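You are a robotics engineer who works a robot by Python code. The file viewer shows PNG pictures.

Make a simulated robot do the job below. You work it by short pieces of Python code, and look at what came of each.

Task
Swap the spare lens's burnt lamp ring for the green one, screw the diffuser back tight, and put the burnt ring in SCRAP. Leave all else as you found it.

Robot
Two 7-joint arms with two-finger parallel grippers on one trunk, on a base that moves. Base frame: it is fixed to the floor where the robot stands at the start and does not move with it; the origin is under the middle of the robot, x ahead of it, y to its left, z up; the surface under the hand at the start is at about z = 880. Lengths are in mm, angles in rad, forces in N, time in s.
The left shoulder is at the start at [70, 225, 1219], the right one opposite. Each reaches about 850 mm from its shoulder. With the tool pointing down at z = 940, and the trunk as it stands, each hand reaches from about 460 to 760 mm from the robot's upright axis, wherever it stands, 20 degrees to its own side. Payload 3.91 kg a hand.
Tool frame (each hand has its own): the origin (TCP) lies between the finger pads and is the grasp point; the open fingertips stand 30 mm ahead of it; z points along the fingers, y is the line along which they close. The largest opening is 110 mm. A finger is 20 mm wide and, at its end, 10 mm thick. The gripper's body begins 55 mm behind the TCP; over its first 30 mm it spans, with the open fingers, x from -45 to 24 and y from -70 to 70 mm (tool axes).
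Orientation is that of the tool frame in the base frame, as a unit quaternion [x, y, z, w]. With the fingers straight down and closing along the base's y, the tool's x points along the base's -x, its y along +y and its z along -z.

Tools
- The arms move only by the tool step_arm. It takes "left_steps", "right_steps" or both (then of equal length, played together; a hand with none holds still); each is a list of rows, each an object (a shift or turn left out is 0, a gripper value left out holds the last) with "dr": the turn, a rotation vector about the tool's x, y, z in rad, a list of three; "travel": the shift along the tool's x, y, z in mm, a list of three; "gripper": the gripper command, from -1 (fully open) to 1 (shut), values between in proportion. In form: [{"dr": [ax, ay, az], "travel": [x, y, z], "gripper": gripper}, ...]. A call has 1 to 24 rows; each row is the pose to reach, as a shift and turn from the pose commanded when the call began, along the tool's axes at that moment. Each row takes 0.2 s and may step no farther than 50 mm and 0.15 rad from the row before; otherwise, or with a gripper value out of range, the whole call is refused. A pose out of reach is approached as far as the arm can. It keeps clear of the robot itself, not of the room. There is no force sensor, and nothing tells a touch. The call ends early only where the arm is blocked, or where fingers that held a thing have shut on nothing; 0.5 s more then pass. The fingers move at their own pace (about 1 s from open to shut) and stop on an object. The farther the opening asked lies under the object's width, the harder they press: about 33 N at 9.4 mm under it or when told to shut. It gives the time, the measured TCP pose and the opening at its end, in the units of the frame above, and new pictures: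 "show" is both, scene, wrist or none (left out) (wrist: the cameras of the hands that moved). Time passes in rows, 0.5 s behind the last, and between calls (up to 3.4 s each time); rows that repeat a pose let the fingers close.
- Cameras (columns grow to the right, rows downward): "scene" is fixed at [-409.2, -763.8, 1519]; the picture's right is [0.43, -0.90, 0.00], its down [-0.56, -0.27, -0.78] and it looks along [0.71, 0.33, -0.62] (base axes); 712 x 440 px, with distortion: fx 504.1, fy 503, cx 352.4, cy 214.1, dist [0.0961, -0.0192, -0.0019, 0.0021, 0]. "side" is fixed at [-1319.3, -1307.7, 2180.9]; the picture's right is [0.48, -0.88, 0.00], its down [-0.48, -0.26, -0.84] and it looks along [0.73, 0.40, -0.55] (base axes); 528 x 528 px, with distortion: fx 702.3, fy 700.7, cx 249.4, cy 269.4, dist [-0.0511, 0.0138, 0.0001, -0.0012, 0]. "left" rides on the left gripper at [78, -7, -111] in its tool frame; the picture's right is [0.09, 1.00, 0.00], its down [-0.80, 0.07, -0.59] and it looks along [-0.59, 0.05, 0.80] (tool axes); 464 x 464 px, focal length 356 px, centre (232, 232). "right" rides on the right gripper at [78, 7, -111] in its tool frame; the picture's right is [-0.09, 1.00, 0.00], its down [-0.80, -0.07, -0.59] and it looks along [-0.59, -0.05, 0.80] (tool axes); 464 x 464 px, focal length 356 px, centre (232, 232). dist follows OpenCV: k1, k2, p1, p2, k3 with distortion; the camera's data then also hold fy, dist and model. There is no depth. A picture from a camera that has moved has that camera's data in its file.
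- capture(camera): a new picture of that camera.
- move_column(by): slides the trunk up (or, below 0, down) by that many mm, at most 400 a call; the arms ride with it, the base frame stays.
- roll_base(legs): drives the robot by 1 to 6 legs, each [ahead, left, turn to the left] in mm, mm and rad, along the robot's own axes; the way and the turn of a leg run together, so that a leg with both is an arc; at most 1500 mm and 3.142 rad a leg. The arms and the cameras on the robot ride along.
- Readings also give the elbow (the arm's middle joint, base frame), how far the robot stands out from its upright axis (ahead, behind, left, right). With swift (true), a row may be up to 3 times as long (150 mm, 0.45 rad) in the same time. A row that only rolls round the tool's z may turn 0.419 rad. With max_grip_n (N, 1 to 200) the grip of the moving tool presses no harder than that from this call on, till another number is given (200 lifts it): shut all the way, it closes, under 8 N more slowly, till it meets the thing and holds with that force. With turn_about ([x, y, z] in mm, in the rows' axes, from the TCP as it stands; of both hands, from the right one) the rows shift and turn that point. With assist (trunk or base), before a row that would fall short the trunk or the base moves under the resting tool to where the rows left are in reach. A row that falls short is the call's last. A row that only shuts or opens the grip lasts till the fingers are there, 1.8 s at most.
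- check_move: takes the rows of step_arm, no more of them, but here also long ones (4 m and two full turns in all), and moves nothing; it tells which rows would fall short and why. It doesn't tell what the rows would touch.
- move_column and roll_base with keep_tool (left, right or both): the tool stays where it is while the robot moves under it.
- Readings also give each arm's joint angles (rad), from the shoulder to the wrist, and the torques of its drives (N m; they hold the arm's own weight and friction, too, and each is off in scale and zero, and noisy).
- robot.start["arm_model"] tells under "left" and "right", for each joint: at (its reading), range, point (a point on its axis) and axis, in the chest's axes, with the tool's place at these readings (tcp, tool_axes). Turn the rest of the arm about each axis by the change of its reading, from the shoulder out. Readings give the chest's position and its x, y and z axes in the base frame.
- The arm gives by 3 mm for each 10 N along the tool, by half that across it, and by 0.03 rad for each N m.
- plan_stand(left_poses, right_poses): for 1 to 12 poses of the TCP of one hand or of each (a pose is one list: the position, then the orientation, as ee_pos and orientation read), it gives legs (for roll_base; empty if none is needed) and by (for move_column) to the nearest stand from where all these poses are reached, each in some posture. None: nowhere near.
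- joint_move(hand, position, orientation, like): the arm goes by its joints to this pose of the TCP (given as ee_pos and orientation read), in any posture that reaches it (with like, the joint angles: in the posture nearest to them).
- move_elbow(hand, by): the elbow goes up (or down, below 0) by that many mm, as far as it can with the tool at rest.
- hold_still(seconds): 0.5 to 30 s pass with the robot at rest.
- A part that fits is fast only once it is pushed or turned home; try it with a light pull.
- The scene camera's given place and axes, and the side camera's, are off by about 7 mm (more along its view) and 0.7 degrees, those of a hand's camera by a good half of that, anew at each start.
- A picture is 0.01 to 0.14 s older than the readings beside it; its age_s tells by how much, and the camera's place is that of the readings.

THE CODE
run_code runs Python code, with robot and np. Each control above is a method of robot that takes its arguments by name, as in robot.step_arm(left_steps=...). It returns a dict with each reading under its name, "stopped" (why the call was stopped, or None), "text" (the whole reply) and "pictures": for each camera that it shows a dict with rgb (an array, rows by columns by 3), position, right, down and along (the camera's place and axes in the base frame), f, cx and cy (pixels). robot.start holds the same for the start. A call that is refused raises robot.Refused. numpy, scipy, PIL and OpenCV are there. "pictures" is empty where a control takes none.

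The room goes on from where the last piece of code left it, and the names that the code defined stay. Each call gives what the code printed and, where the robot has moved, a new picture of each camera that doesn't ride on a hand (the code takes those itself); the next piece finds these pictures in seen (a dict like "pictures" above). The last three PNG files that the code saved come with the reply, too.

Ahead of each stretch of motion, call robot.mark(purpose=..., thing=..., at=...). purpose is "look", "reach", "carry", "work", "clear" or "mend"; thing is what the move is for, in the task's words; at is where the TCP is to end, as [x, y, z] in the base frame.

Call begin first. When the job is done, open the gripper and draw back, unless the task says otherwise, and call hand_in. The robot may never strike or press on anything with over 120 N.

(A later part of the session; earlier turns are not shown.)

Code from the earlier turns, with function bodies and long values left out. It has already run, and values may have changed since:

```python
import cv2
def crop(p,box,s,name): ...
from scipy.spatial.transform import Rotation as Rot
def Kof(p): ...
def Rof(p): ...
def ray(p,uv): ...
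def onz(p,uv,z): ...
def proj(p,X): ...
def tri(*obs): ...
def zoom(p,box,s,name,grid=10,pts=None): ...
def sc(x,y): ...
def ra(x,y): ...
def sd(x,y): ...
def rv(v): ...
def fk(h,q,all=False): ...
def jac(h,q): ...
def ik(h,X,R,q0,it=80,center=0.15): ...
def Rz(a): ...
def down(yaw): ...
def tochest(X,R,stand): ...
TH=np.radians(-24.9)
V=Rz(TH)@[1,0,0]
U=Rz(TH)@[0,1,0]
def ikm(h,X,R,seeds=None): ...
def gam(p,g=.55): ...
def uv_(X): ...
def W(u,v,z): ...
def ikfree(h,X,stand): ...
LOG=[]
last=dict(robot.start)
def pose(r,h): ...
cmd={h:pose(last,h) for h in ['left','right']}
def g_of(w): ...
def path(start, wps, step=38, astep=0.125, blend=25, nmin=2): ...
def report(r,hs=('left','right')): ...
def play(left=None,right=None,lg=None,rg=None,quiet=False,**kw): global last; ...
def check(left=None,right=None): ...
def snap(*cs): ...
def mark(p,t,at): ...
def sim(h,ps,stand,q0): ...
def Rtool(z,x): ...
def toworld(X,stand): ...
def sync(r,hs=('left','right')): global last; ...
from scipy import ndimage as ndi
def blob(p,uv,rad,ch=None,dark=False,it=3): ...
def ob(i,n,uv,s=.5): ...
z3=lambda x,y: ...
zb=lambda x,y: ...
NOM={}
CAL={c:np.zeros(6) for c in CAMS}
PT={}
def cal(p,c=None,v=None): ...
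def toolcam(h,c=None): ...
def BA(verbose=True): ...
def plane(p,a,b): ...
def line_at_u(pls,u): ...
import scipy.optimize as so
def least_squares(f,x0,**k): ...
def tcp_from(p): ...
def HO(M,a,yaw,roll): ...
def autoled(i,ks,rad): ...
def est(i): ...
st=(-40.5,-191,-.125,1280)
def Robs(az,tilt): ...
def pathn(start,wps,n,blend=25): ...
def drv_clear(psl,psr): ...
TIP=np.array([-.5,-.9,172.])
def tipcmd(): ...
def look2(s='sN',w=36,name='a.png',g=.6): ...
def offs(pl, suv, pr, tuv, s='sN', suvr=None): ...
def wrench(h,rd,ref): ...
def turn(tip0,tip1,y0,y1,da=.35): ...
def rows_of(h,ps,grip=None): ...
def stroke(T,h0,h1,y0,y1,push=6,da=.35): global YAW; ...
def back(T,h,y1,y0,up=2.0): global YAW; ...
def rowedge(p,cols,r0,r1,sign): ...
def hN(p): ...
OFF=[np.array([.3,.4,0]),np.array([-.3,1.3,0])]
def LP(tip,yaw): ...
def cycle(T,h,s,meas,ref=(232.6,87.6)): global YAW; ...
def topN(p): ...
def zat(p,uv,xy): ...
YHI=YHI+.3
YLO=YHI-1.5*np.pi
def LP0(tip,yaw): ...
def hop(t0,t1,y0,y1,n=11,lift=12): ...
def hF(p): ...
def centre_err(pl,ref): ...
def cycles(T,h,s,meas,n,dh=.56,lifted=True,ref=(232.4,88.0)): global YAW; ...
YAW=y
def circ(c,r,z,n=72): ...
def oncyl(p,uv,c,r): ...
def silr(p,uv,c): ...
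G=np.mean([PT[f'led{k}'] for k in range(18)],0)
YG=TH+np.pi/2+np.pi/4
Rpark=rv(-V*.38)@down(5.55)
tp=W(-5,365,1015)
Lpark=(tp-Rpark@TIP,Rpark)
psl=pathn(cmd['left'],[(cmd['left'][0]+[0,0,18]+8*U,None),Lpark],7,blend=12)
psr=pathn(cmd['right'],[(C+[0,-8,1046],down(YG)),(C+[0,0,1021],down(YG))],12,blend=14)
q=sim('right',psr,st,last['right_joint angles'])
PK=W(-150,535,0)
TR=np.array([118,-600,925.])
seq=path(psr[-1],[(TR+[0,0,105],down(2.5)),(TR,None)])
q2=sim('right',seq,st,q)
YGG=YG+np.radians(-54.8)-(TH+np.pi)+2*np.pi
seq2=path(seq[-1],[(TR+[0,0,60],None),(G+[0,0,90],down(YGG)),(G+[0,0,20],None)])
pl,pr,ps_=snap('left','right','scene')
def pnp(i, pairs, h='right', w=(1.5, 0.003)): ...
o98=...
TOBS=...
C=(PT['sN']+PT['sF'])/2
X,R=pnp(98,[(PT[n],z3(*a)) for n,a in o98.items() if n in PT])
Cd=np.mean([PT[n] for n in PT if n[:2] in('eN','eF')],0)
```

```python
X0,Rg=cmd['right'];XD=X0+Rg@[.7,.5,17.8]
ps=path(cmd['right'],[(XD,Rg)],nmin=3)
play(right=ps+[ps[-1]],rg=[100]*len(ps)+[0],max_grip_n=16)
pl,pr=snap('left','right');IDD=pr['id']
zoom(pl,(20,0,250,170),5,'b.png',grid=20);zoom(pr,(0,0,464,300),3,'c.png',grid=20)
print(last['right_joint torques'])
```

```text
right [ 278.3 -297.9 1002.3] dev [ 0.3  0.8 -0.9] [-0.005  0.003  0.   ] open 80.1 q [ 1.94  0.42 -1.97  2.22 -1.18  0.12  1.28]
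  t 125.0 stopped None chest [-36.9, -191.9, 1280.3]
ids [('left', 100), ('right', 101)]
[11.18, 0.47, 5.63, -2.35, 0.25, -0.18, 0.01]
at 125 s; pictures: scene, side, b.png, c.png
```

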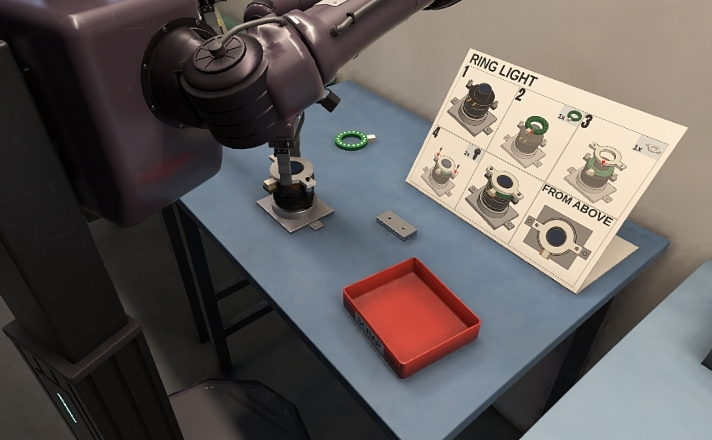

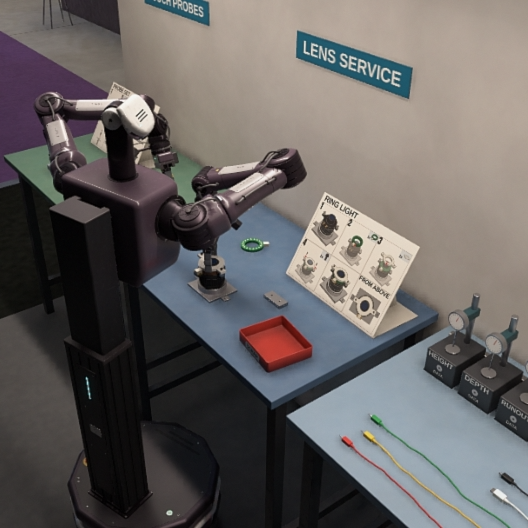

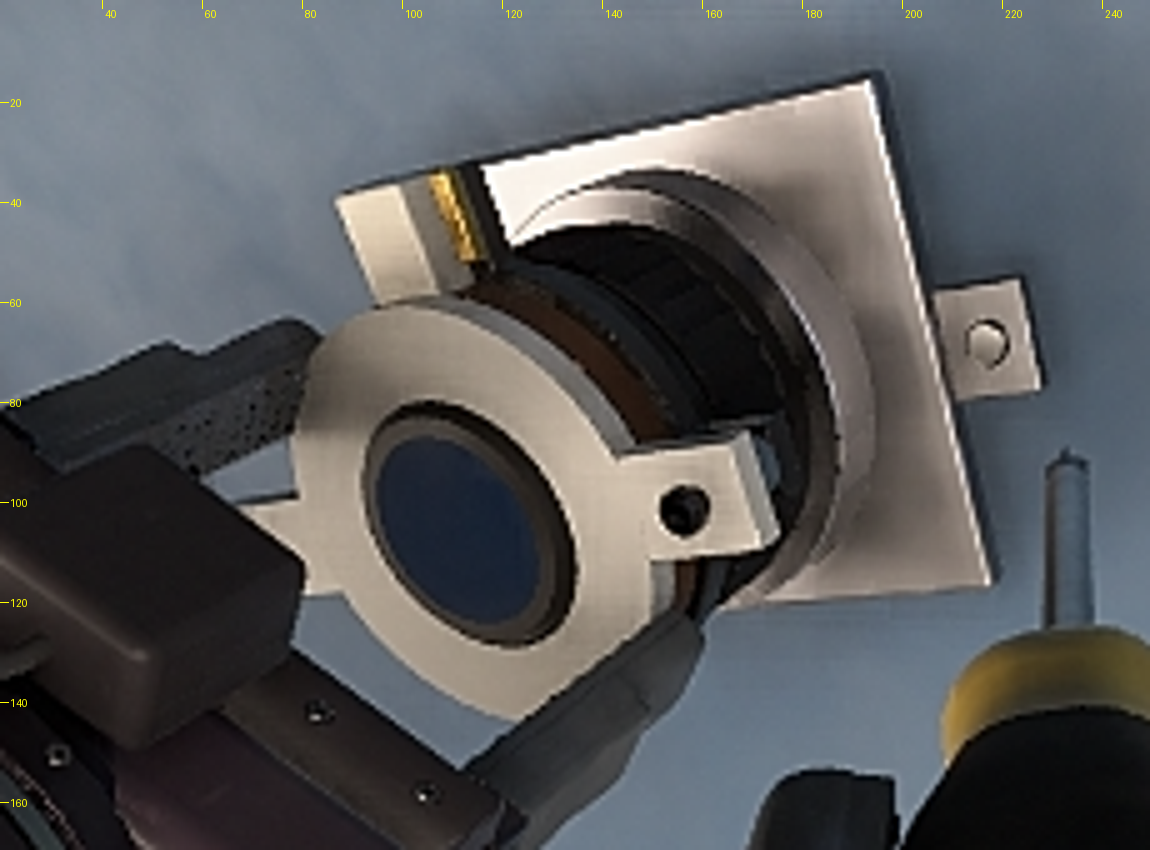

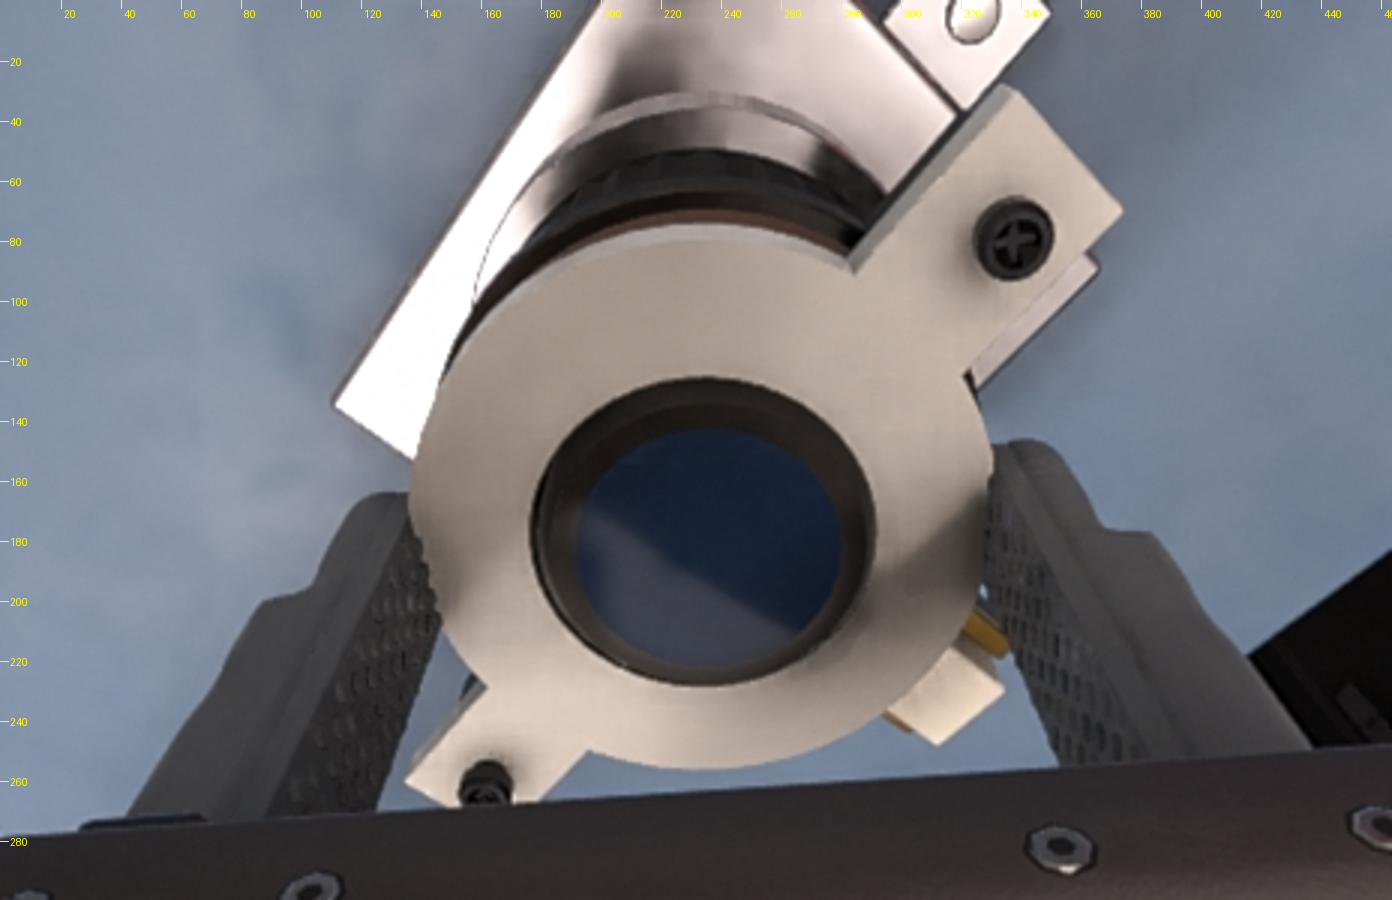

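```python
mark('carry','diffuser',PK+[0,0,912])
ps=[(XD+[0,0,z],Rg) for z in [1.5,4,7.5,12,17,22,25]]
play(right=ps)
pl,pr=snap('left','right');IDU=pr['id']
zoom(pl,(20,0,250,170),5,'b.png',grid=20);zoom(pr,(0,0,464,300),3,'c.png',grid=20)
print(last['right_joint torques'])
```

```text
clock: 126.8
left_ee_pos: [358.6, -100.0, 1174.2]
left_orientation: [0.35, 0.917, -0.188, -0.014]
left_opening: 29.5
left_joint angles: [2.353, 0.963, -1.976, 2.135, -1.208, 0.737, 2.26]
left_joint torques: [12.43, -4.5, 9.9, -3.54, 0.73, 0.43, -0.03]
left_elbow: [223.7, 236.2, 1406.7]
right_ee_pos: [279.7, -297.7, 1028.2]
right_orientation: [0.819, -0.573, 0.001, 0.002]
right_opening: 72.2
right_joint angles: [1.986, 0.44, -1.915, 2.246, -1.218, 0.194, 1.295]
right_joint torques: [11.02, -0.05, 5.6, -2.75, 0.03, 0.1, 0.06]
right_elbow: [241.8, -565.8, 1389.2]
right joints allow a turn about the tool's z of: [1.745, -4.363]
trunk travel left (down, up): [-775.0, 165.0]
robot x, y, heading: [-39.1, -189.5, -0.125]
stands out: [455.0, 265.0, 534.0, 404.0]
chest position: [-36.5, -191.8, 1280.2]
chest axes: [[0.9916, -0.129, -0.0036], [0.129, 0.9916, -0.0008], [0.0037, 0.0003, 1.0]]
stopped in row 7 (right hand): the held thing left the tool; the commanded pose is now the measured one
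left [ 358.6 -100.  1174.2] dev [ 2.6 -0.6 -0.2] [0.002 0.003 0.003] open 29.5 q [ 2.35  0.96 -1.98  2.13 -1.21  0.74  2.26]
right [ 279.7 -297.7 1028.2] dev [1.7 1.  0. ] [-0.004  0.001 -0.001] open 72.2 q [ 1.99  0.44 -1.92  2.25 -1.22  0.19  1.3 ]
  t 126.8 stopped stopped in row 7 (right hand): the held thing left the tool; the commanded pose is now the measured one chest [-36.5, -191.8, 1280.2]
Traceback (most recent call last):
  File "code55", line 4, in <module>
    play(right=ps)
    ~~~~^^^^^^^^^^
  File "code9", line 49, in play
    print(r['text']);report(r);raise RuntimeError('stopped')
                               ^^^^^^^^^^^^^^^^^^^^^^^^^^^^^
RuntimeError: stopped
at 127 s; pictures: scene, side
```

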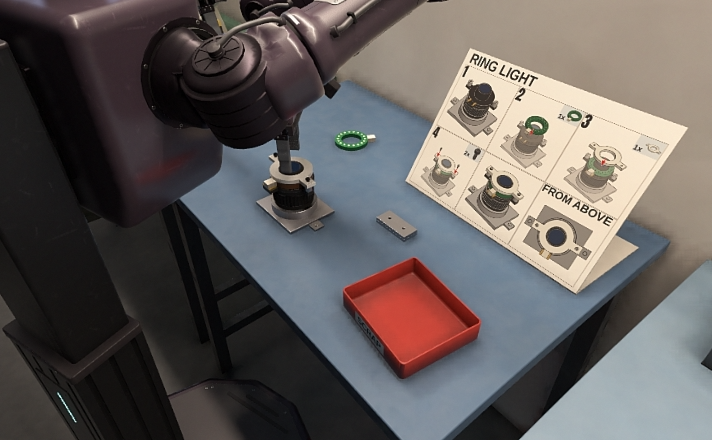

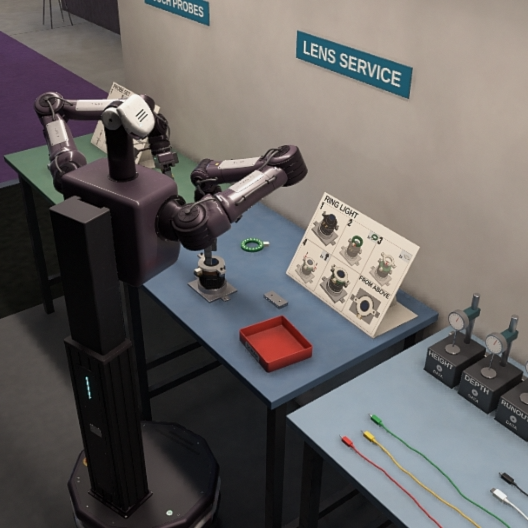

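```python
cmd['right']=(XD+[0,0,25],Rg)
pl,pr=snap('left','right')
zoom(pl,(20,0,250,170),5,'b.png',grid=20);zoom(pr,(0,0,464,300),3,'c.png',grid=20)
```

```text
ids [('left', 102), ('right', 103)]
at 129 s; pictures: b.png, c.png
```

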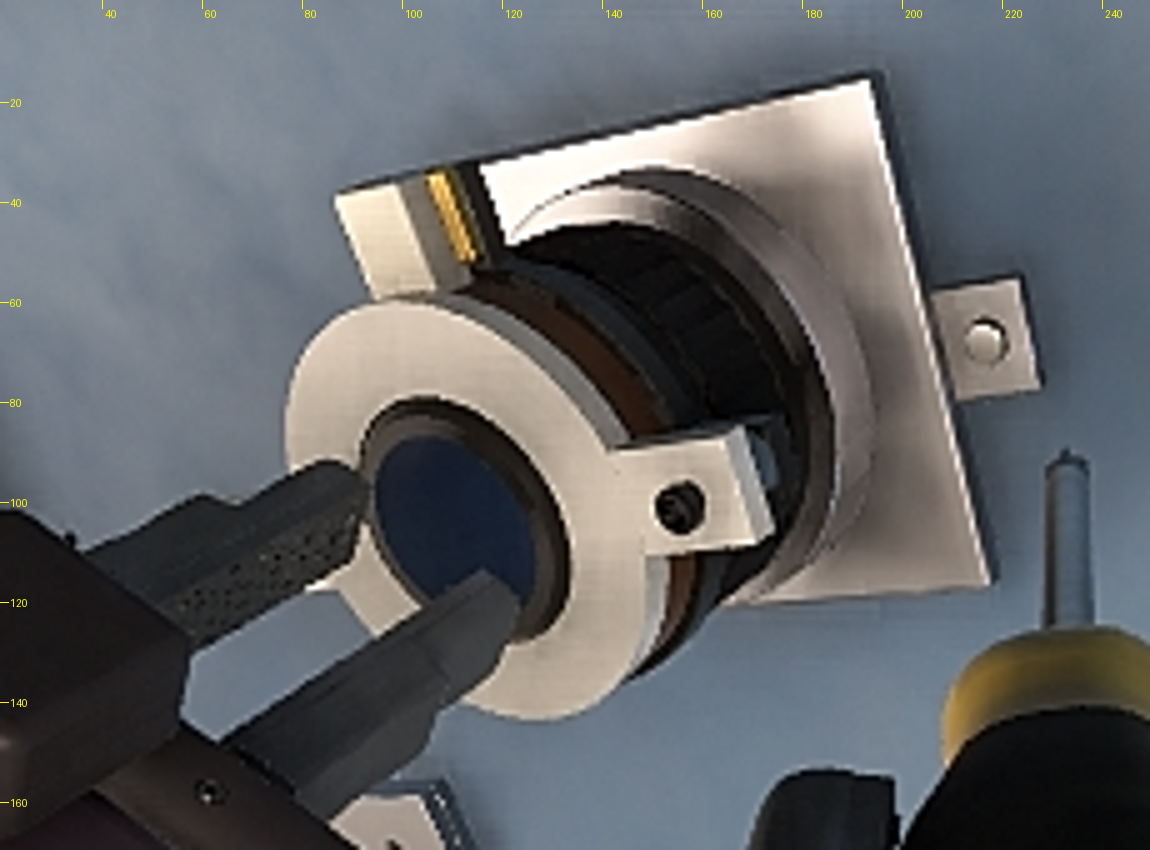

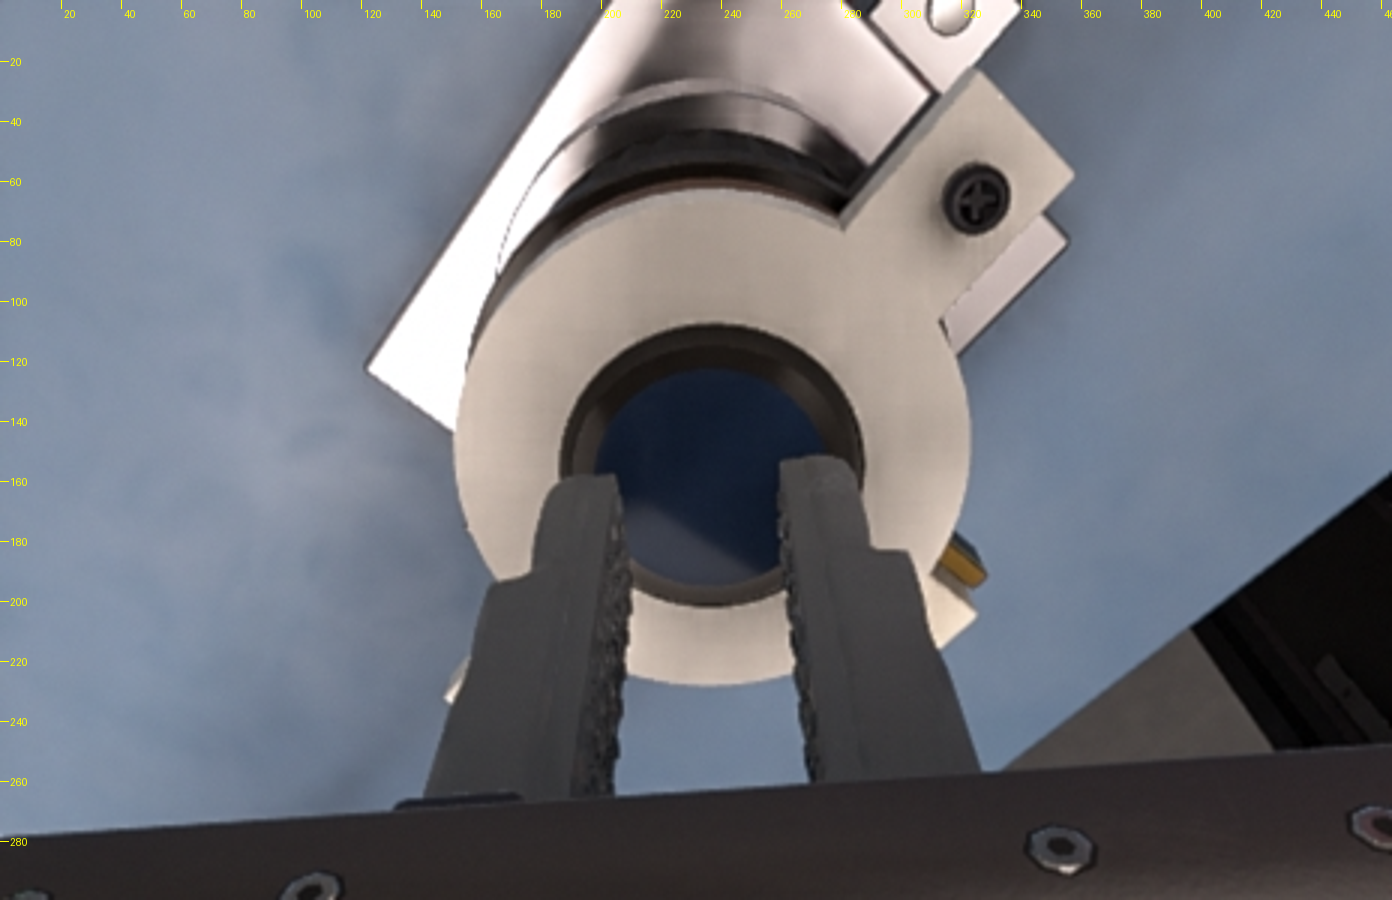

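```python
def shift(i,j,box,mode=cv2.MOTION_TRANSLATION):
    a=LOG[i]['rgb'].astype(np.float32).mean(2);b=LOG[j]['rgb'].astype(np.float32).mean(2)
    x0,y0,x1,y1=box;M_=np.array([[1,0,x0],[0,1,y0]],np.float32)
    cc,M_=cv2.findTransformECC(a[y0:y1,x0:x1].copy(),b,M_,mode,(3,100,1e-5),None,1);return (M_[:,2]-[x0,y0]).round(2)
for j in (100,102):
    print(j,{n:shift(97,j,b) for n,b in dict(plate=(180,8,232,85),tab=(84,30,120,52),ear=(160,82,169,112),earin=(138,84,150,118),screw=(149,95,163,108),rim=(76,58,104,68),barrel=(96,82,120,95)).items()})
im=np.concatenate([gam(LOG[i],.7)[75:125,135:185] for i in (97,100,102)],1);zoom(im,(0,0,150,50),12,'a.png',grid=0)
im=np.concatenate([gam(LOG[98],.7)[15:125,265:370],gam(LOG[103],.7)[15:125,265:370]],1);zoom(im,(0,0,210,110),8,'b.png',grid=0)
tc=toolcam('right')
print(onz(tc,z3(408,500),22.5),onz(tc,z3(993,470),22.5))
```

```text
100 {'plate': array([0.54, 0.05]), 'tab': array([0.58, 0.18]), 'ear': array([0.97, 0.44]), 'earin': array([1.14, 0.34]), 'screw': array([0.66, 0.13]), 'rim': array([6.62, 0.96]), 'barrel': array([0.73, 0.33])}
102 {'plate': array([ 0.17, -0.23]), 'tab': array([ 0.16, -0.15]), 'ear': array([ 0.03, -0.61]), 'earin': array([ 0.02, -0.59]), 'screw': array([-0.11, -0.38]), 'rim': array([-0.42, -0.13]), 'barrel': array([ 0.26, -0.22])}
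[ 11.647 -40.659  22.5  ] [ 9.053 40.957 22.5  ]
at 129 s; pictures: a.png, b.png
```

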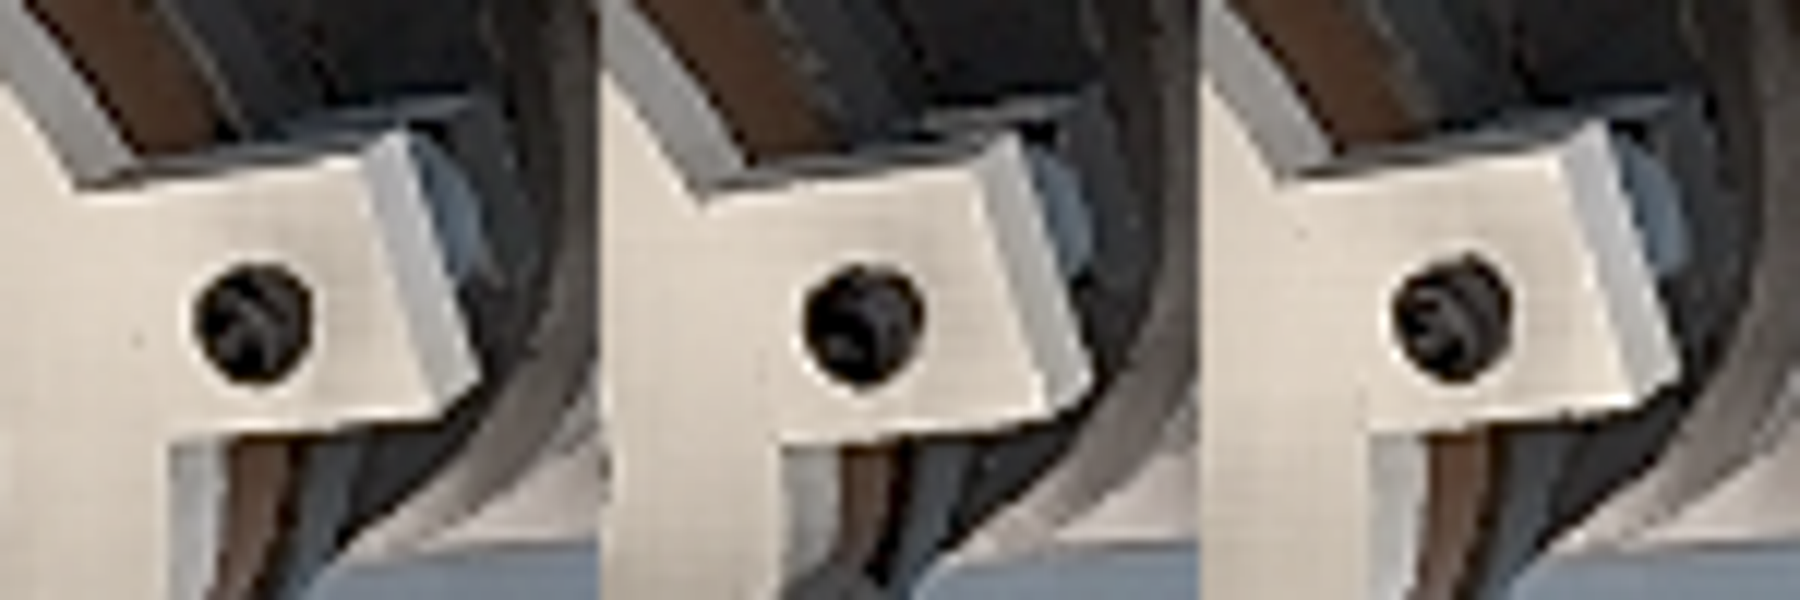

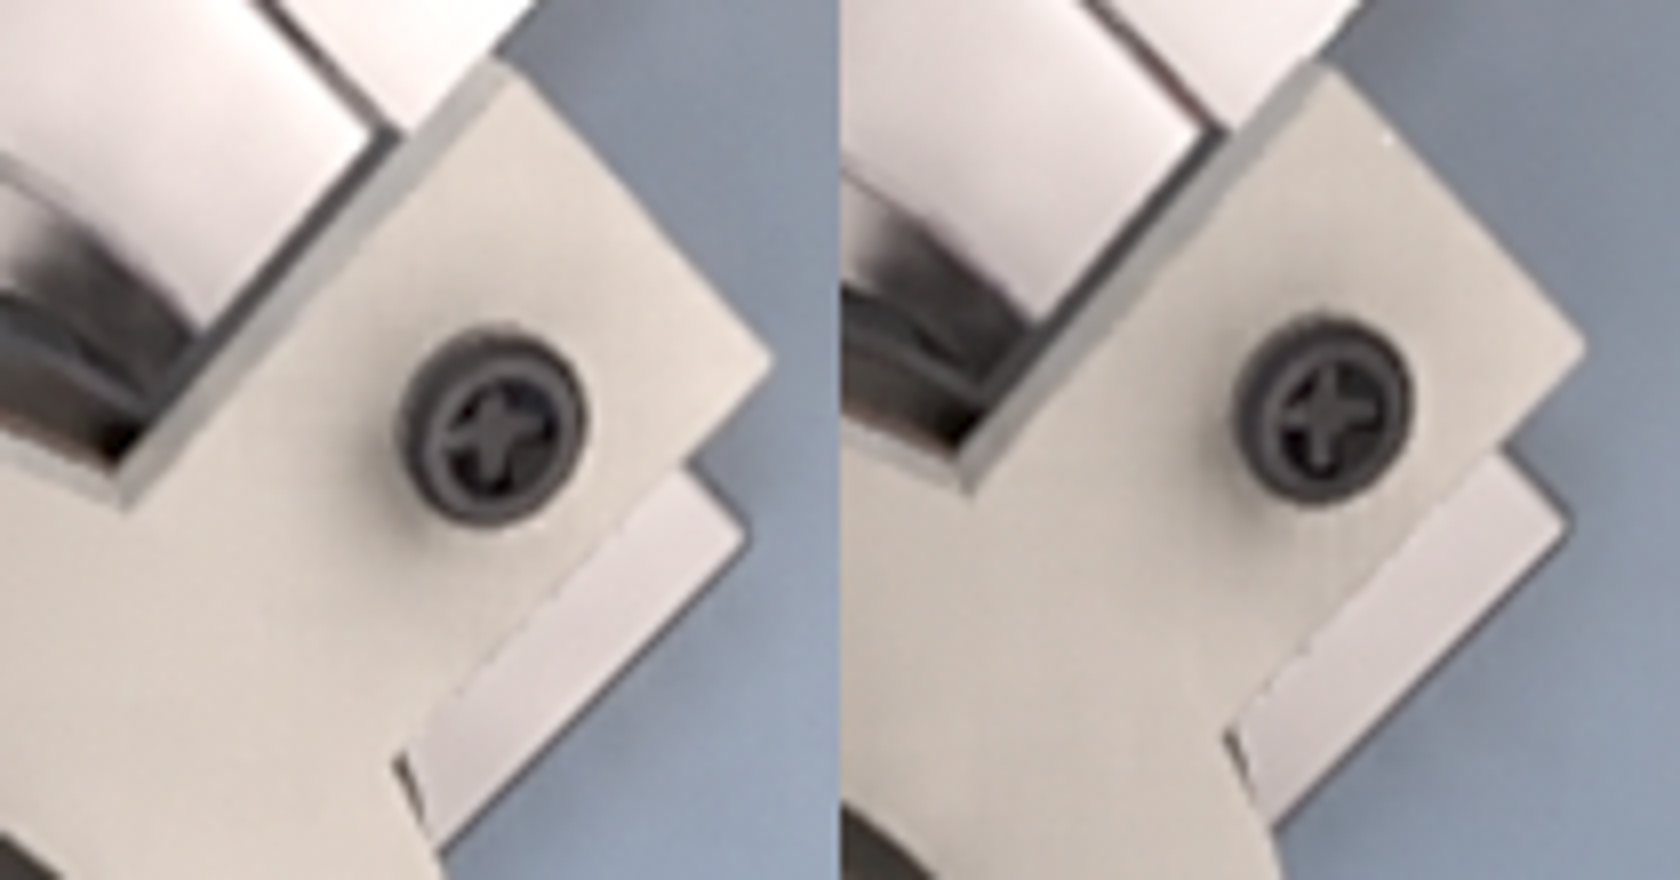

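```python
for j in (88,90,92,94,96):
    o={}
    for n,b in dict(barrel=(154,136,186,164),earL=(148,161,162,176),earR=(174,163,200,177),nearEar=(222,80,268,108)).items(): o[n]=shift(92,j,b)
    a=LOG[j]['rgb'].astype(float);sh=o['barrel']
    a=ndi.shift(a,(-sh[1],-sh[0],0),order=3);g=a[...,1]
    cen=[]
    for r_ in (169,170,171,172,175,176,177):
        row=g[r_,160:176];bg=np.linspace(row[0],row[-1],16);w=np.clip(1-row/bg,0,1);cen.append(round((w*np.arange(160,176)).sum()/w.sum(),2))
    print(j,o,np.array(cen))
    LOG[j]['al']=a
im=np.concatenate([np.clip(LOG[j]['al'][163:184,156:182],0,255) for j in (88,90,92,94,96)],1);zoom(gam({'rgb':im},.7),(0,0,130,21),14,'b.png',grid=0)
print(proj(cal(21),[PT['sF'],PT['sF']+[0,0,1]]))
```

```text
88 {'barrel': array([0.05, 0.03]), 'earL': array([0.18, 0.08]), 'earR': array([0.28, 0.01]), 'nearEar': array([ 0.19, -0.07])} [168.49 168.07 168.13 168.32 168.52 169.49 169.12]
90 {'barrel': array([0.25, 0.18]), 'earL': array([0.3 , 0.15]), 'earR': array([0.45, 0.01]), 'nearEar': array([0.37, 0.22])} [168.4  168.12 168.12 168.35 169.36 169.59 169.7 ]
92 {'barrel': array([0., 0.]), 'earL': array([0., 0.]), 'earR': array([0., 0.]), 'nearEar': array([0., 0.])} [168.51 168.   168.03 168.11 168.3  169.21 169.3 ]
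94 {'barrel': array([-0.09,  0.02]), 'earL': array([0.04, 0.01]), 'earR': array([ 0.  , -0.01]), 'nearEar': array([ 0.02, -0.1 ])} [168.48 167.82 167.66 167.76 168.07 168.31 170.19]
96 {'barrel': array([-0.54, -0.94]), 'earL': array([-0.28, -0.62]), 'earR': array([-0.31, -0.58]), 'nearEar': array([-0.24, -1.28])} [168.86 168.21 167.83 167.81 168.15 168.53 168.61]
[[168.991 174.67 ]
 [169.059 175.914]]
at 129 s; pictures: b.png
```

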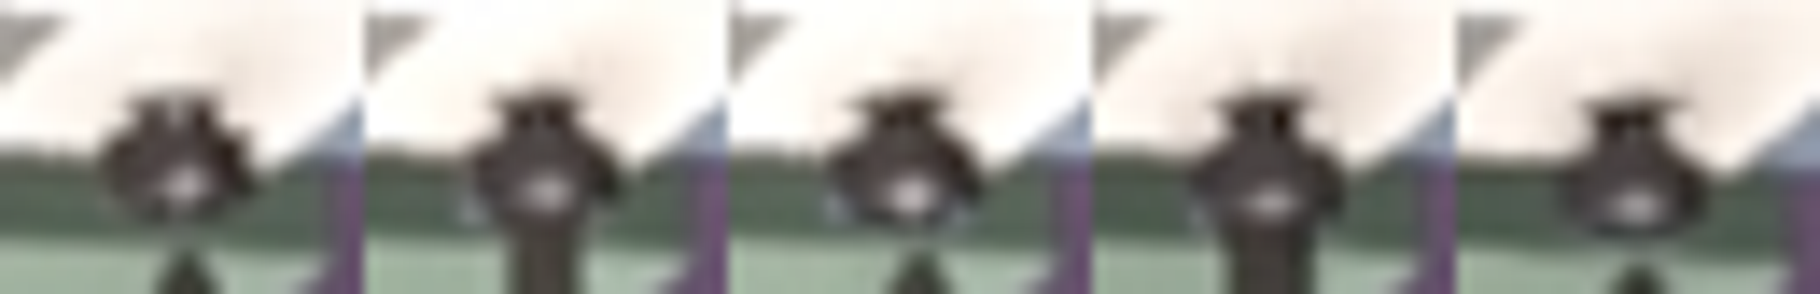

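```python
def edgepts(p,Xs,Ns,sign,rng=2.0,ch=None,cam=None):
    # strongest edge along each 3D normal; Xs in tool (or cam's) axes
    a=p['rgb'].astype(float);a=a.mean(2) if ch is None else a@np.array(ch,float)
    cam=cam or toolcam(p['cam']);ts=np.linspace(-rng,rng,int(rng*20)+1);out=[]
    for X,N in zip(Xs,Ns):
        uv=proj(cam,X+ts[:,None]*N);v=ndi.map_coordinates(a,[uv[:,1],uv[:,0]],order=1,mode='nearest')
        g=ndi.gaussian_filter1d(v,3,order=1);g=np.abs(g) if sign==0 else g*sign;k=g.argmax();out.append((*uv[k],g[k]))
    return np.array(out)
def fitcirc(p,c,r,sign,angs=None,ch=None,rng=2.0,fixr=False,freez=False):
    if isinstance(p,int):p=LOG[p]
    tc=toolcam(p['cam']);c=np.array(c,float);a=np.radians(np.arange(0,360,6) if angs is None else np.array(angs));N=np.c_[np.cos(a),np.sin(a),0*a]
    for it in range(2):
        e=edgepts(p,c+r*N,N,sign,rng if it==0 else min(rng,1.),ch);e=e[e[:,2]>.3*np.median(e[:,2])]
        rays=np.array([ray(tc,u)[1] for u in e[:,:2]]);o=tc['position']
        def f(x):
            z=x[2] if freez else c[2];Q=o+rays*((z-o[2])/rays[:,2])[:,None]
            return np.linalg.norm(Q[:,:2]-x[:2],axis=1)-(r if (fixr or freez) else x[2])
        s=so.least_squares(f,[c[0],c[1],c[2] if freez else r],loss='cauchy',f_scale=.15);c[:2]=s.x[:2]
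        if freez:c[2]=s.x[2]
        elif not fixr:r=s.x[2]
    return c,round(r,2),round(float(np.median(np.abs(s.fun))),3)
for i,z in [(98,40.95),(101,22.8),(103,47.9)]:
    an=None if i!=103 else np.r_[-70:71:5,160:201:5]
    print(i,'glass',fitcirc(i,[0,0,z-3.7],19,-1,an,ch=[-1,0,1]),'hole',fitcirc(i,[0,0,z],25,1,np.r_[-70:71:4]),'rim',fitcirc(i,[0,0,z],42,0,np.r_[-110:-55:4,70:110:4,160:205:4],ch=[1,0,-1]))
```

```text
98 glass (array([ 0.828,  0.687, 37.25 ]), np.float64(18.87), 0.075) hole (array([ 0.473,  0.679, 40.95 ]), np.float64(25.05), 0.007) rim (array([ 0.333,  0.624, 40.95 ]), np.float64(42.1), 0.052)
101 glass (array([ 0.897,  0.786, 19.1  ]), np.float64(18.92), 0.085) hole (array([ 0.45 ,  0.086, 22.8  ]), np.float64(25.06), 0.009) rim (array([ 0.323,  0.036, 22.8  ]), np.float64(42.1), 0.11)
103 glass (array([ 0.082,  1.389, 44.2  ]), np.float64(18.9), 0.049) hole (array([-0.416,  1.554, 47.9  ]), np.float64(25.01), 0.015) rim (array([-0.535,  1.534, 47.9  ]), np.float64(42.12), 0.064)
at 129 s; pictures: none, as the robot has not moved
```

```python
Xa,Ra=tcp_from(103);Xb,Rb=pose(last,'right');Rm=Rot.from_matrix([Ra,Rb]).mean().as_matrix()
Xm=Cd-Rm@[-.3,1.4,47.9];print(Xa,Xb,Xm,Rot.from_matrix(Rm@Rg.T).as_rotvec())
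cmd['right']=(Xm,Rm)
XS=np.r_[PT['sF'][:2],1012.3]
ps=path(cmd['right'],[(XS+[0,0,13],Rg),(XS,Rg)],step=16,blend=5)
check(right=ps)
mark('mend','far screw',XS);play(right=ps,rg=20)
pl,pr=snap('left','right')
zoom(pl,(90,50,230,170),8,'b.png',grid=20);zoom(gam(pr,.7),(160,120,310,240),8,'c.png',grid=10)
```

```text
[ 279.941 -297.88  1028.033] [ 279.7 -297.7 1028.2] [ 279.06  -298.273 1028.154] [-0.005  0.001 -0.001]
every row is in reach
right [ 301.4 -248.1 1012.8] dev [0.4 0.  0.5] [0.003 0.    0.   ] open 19.8 q [ 1.92  0.26 -1.9   2.08 -1.2   0.18  1.31]
  t 131.8 stopped None chest [-36.3, -191.5, 1280.2]
ids [('left', 104), ('right', 105)]
at 132 s; pictures: scene, side, b.png, c.png
```

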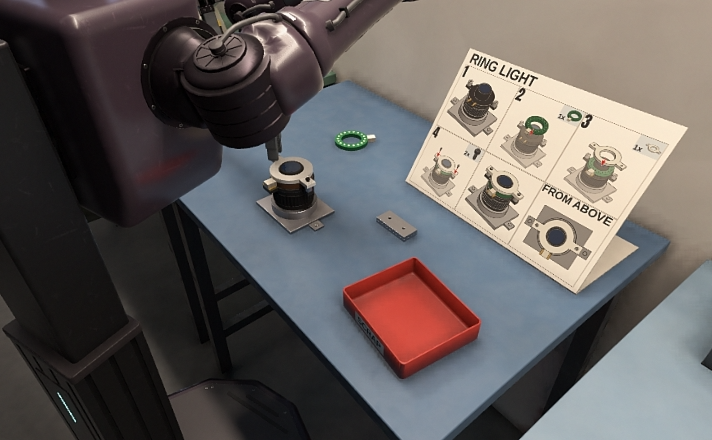

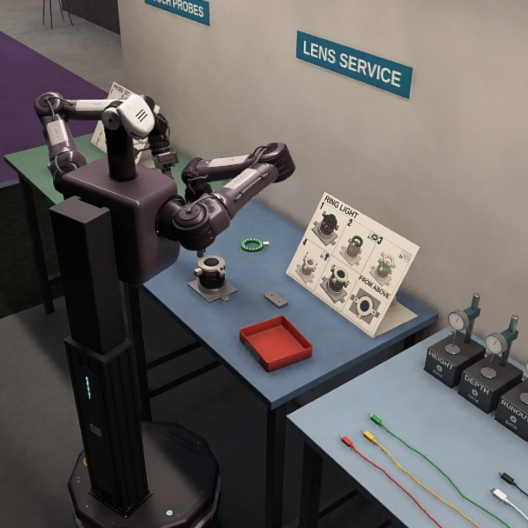

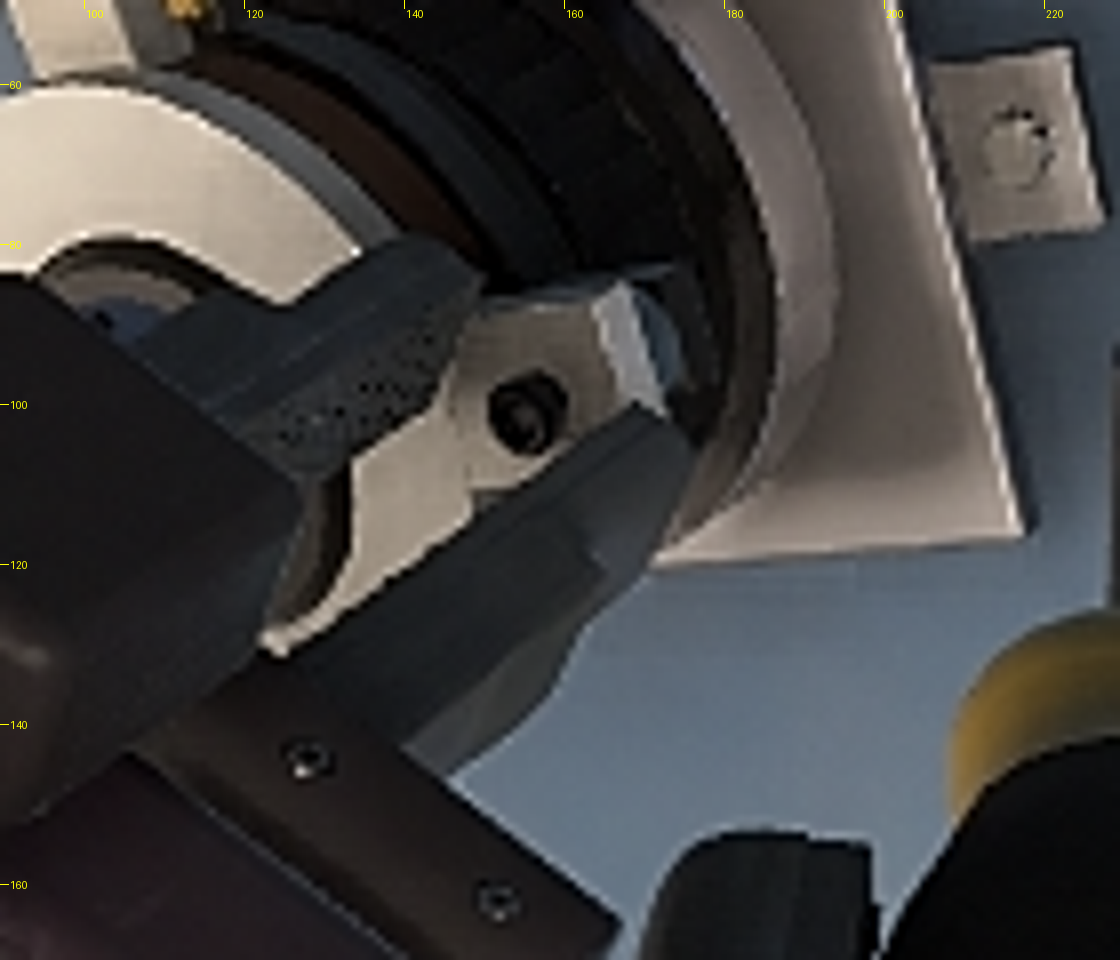

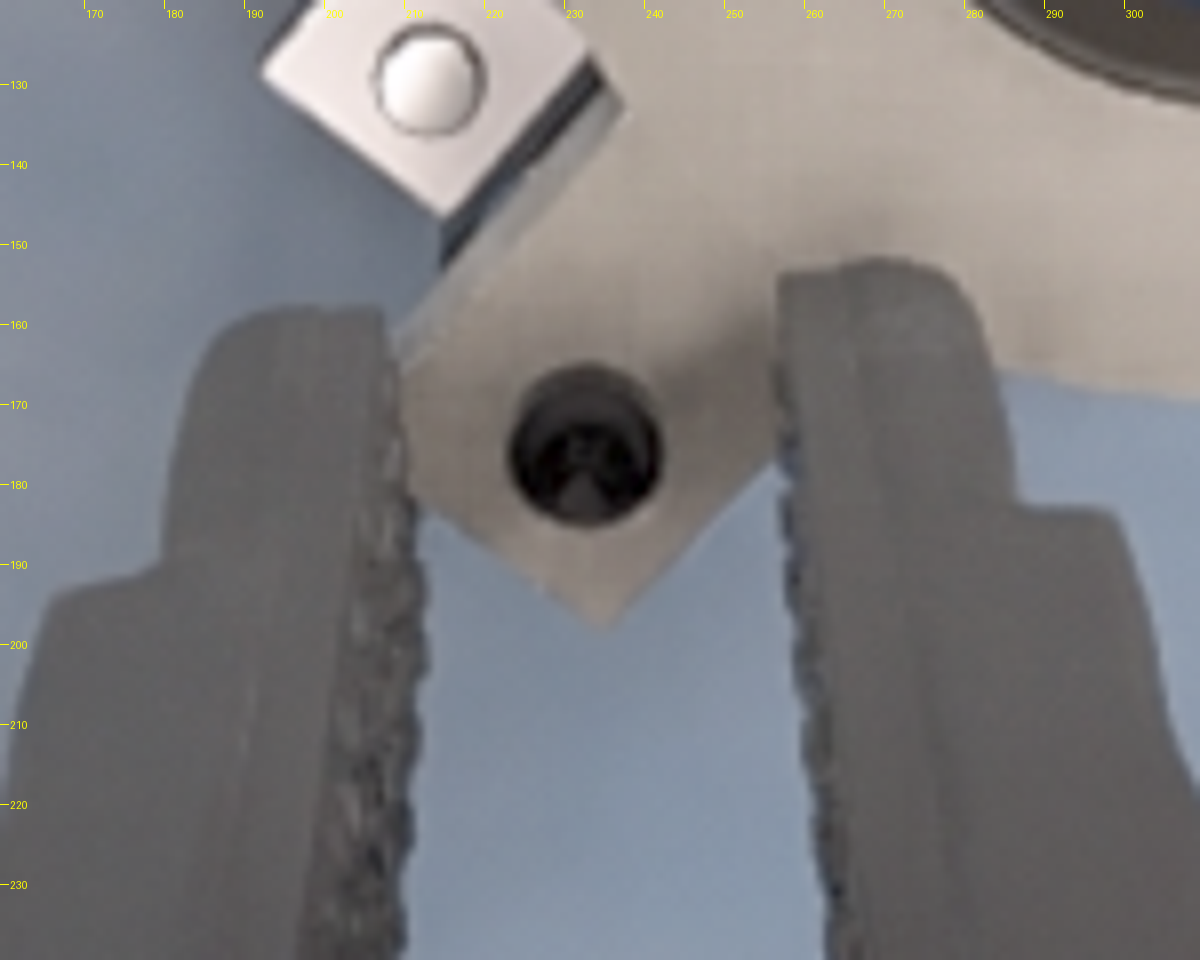

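```python
print(onz(tc,(232.8,177.3),25.6))
play(right=[(XS,Rg)],rg=0,max_grip_n=11)
pa=snap('right');ra_=dict(last)
play(right=[(XS+[0,0,1.5],Rg),(XS+[0,0,3],Rg)])
pl,pr=snap('left','right');print(wrench('right',last,ra_))
im=np.concatenate([gam(p,.7)[110:215,180:290] for p in (LOG[105],pa,pr)],1);zoom(im,(0,0,330,105),5.5,'c.png',grid=0)
zoom(pl,(90,50,230,170),6,'b.png',grid=20)
```

```text
[ 1.223 -0.34  25.6  ]
right [ 300.6 -247.3 1013. ] dev [-0.4  0.8  0.7] [0.003 0.005 0.003] open 7.9 q [ 1.92  0.26 -1.9   2.07 -1.2   0.18  1.31]
  t 133.1 stopped None chest [-35.6, -191.1, 1280.8]
ids [('right', 106)]
right [ 301.2 -248.3 1015.4] dev [ 0.2 -0.2  0.1] [ 0.001  0.004 -0.003] open 7.9 q [ 1.92  0.26 -1.89  2.08 -1.21  0.19  1.31]
  t 133.9 stopped None chest [-35.3, -191.3, 1280.9]
ids [('left', 107), ('right', 108)]
(array([-0.258, -1.288, -2.692]), array([ 0.65, -0.07,  0.04]))
at 134 s; pictures: scene, side, c.png, b.png
```

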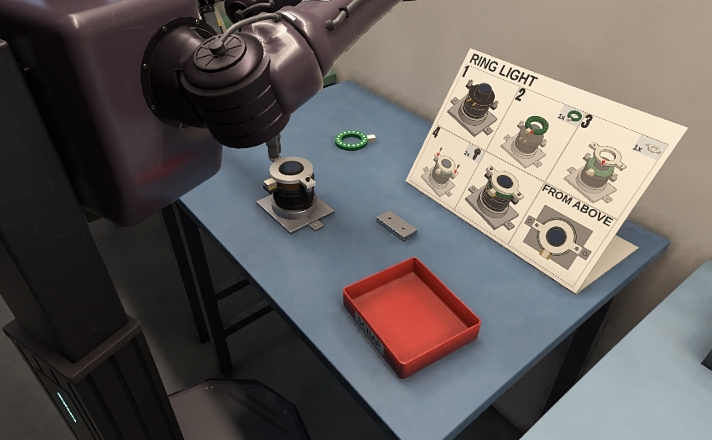

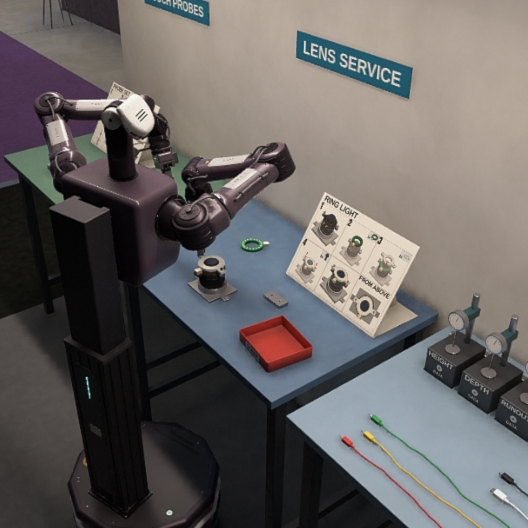

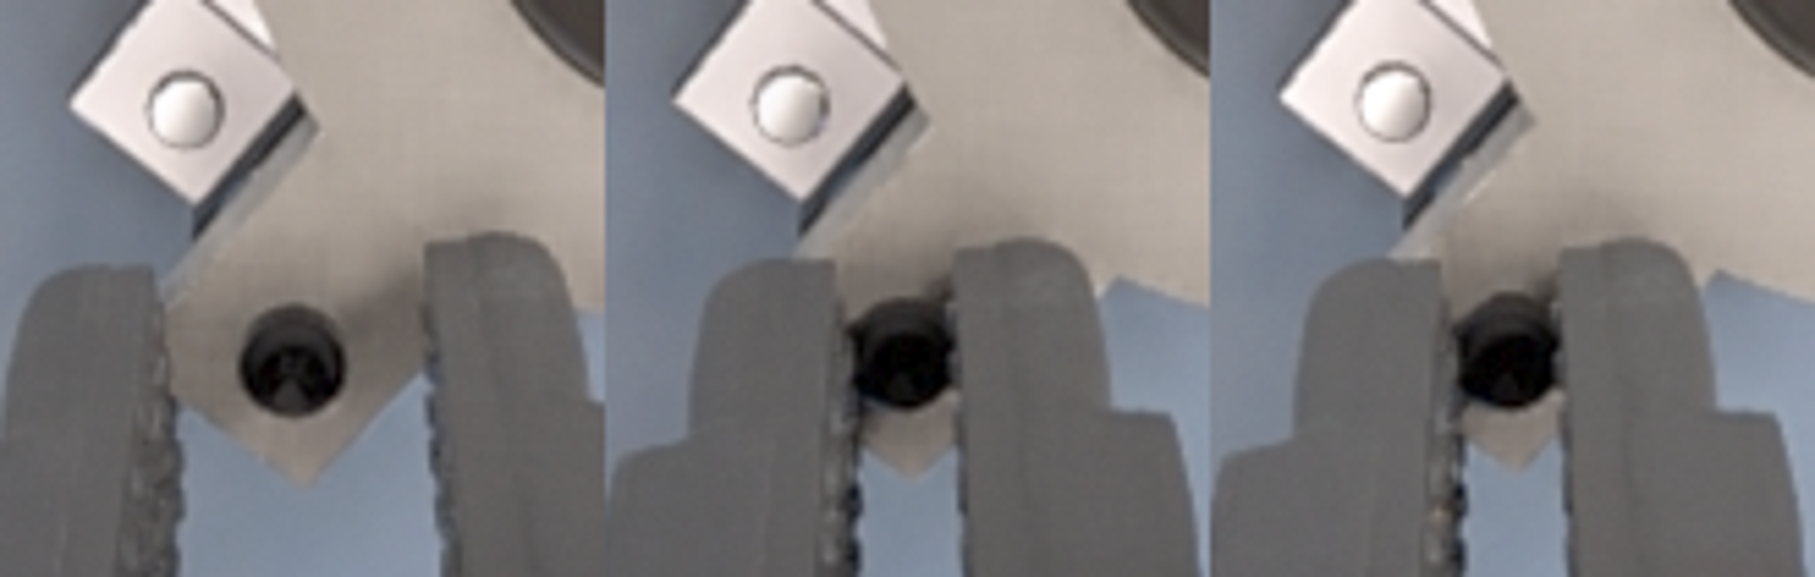

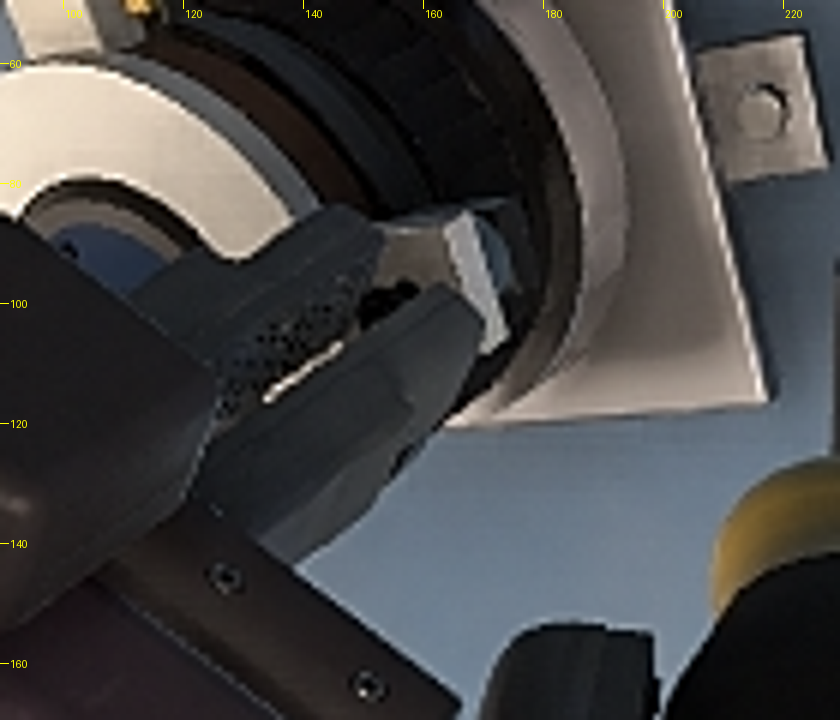

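```python
print({n:shift(106,108,b) for n,b in dict(bolt=(190,112,222,145),barrel=(272,60,380,135),rim=(290,150,400,185),earedge=(214,125,242,155),eartip=(229,187,241,202),headbot=(228,178,240,189),nearEar=(380,5,460,60)).items()})
print({n:shift(104,107,b) for n,b in dict(plate=(180,8,232,85),tab=(84,30,120,52),ear=(160,82,172,94),rim=(100,56,135,80)).items()})
im=np.concatenate([gam(LOG[i],.6)[75:125,135:185] for i in (104,107)],1);zoom(im,(0,0,100,50),14,'a.png',grid=0)
im=np.concatenate([gam(LOG[i],.45)[145:205,205:265] for i in (105,106,108)],1);zoom(im,(0,0,180,60),10,'b.png',grid=0)
zoom(LOG[108],(0,0,464,300),2.5,'c.png',grid=20)
```

```text
{'bolt': array([-0.17, -0.6 ]), 'barrel': array([-1.55, -1.03]), 'rim': array([-2.18, -1.11]), 'earedge': array([-0.34, -0.77]), 'eartip': array([-0.05, -0.83]), 'headbot': array([ 0.04, -0.03]), 'nearEar': array([-3.1 , -0.08])}
{'plate': array([-0.02,  0.07]), 'tab': array([0.04, 0.02]), 'ear': array([ 0.08, -0.09]), 'rim': array([0.05, 0.01])}
at 134 s; pictures: a.png, b.png, c.png
```

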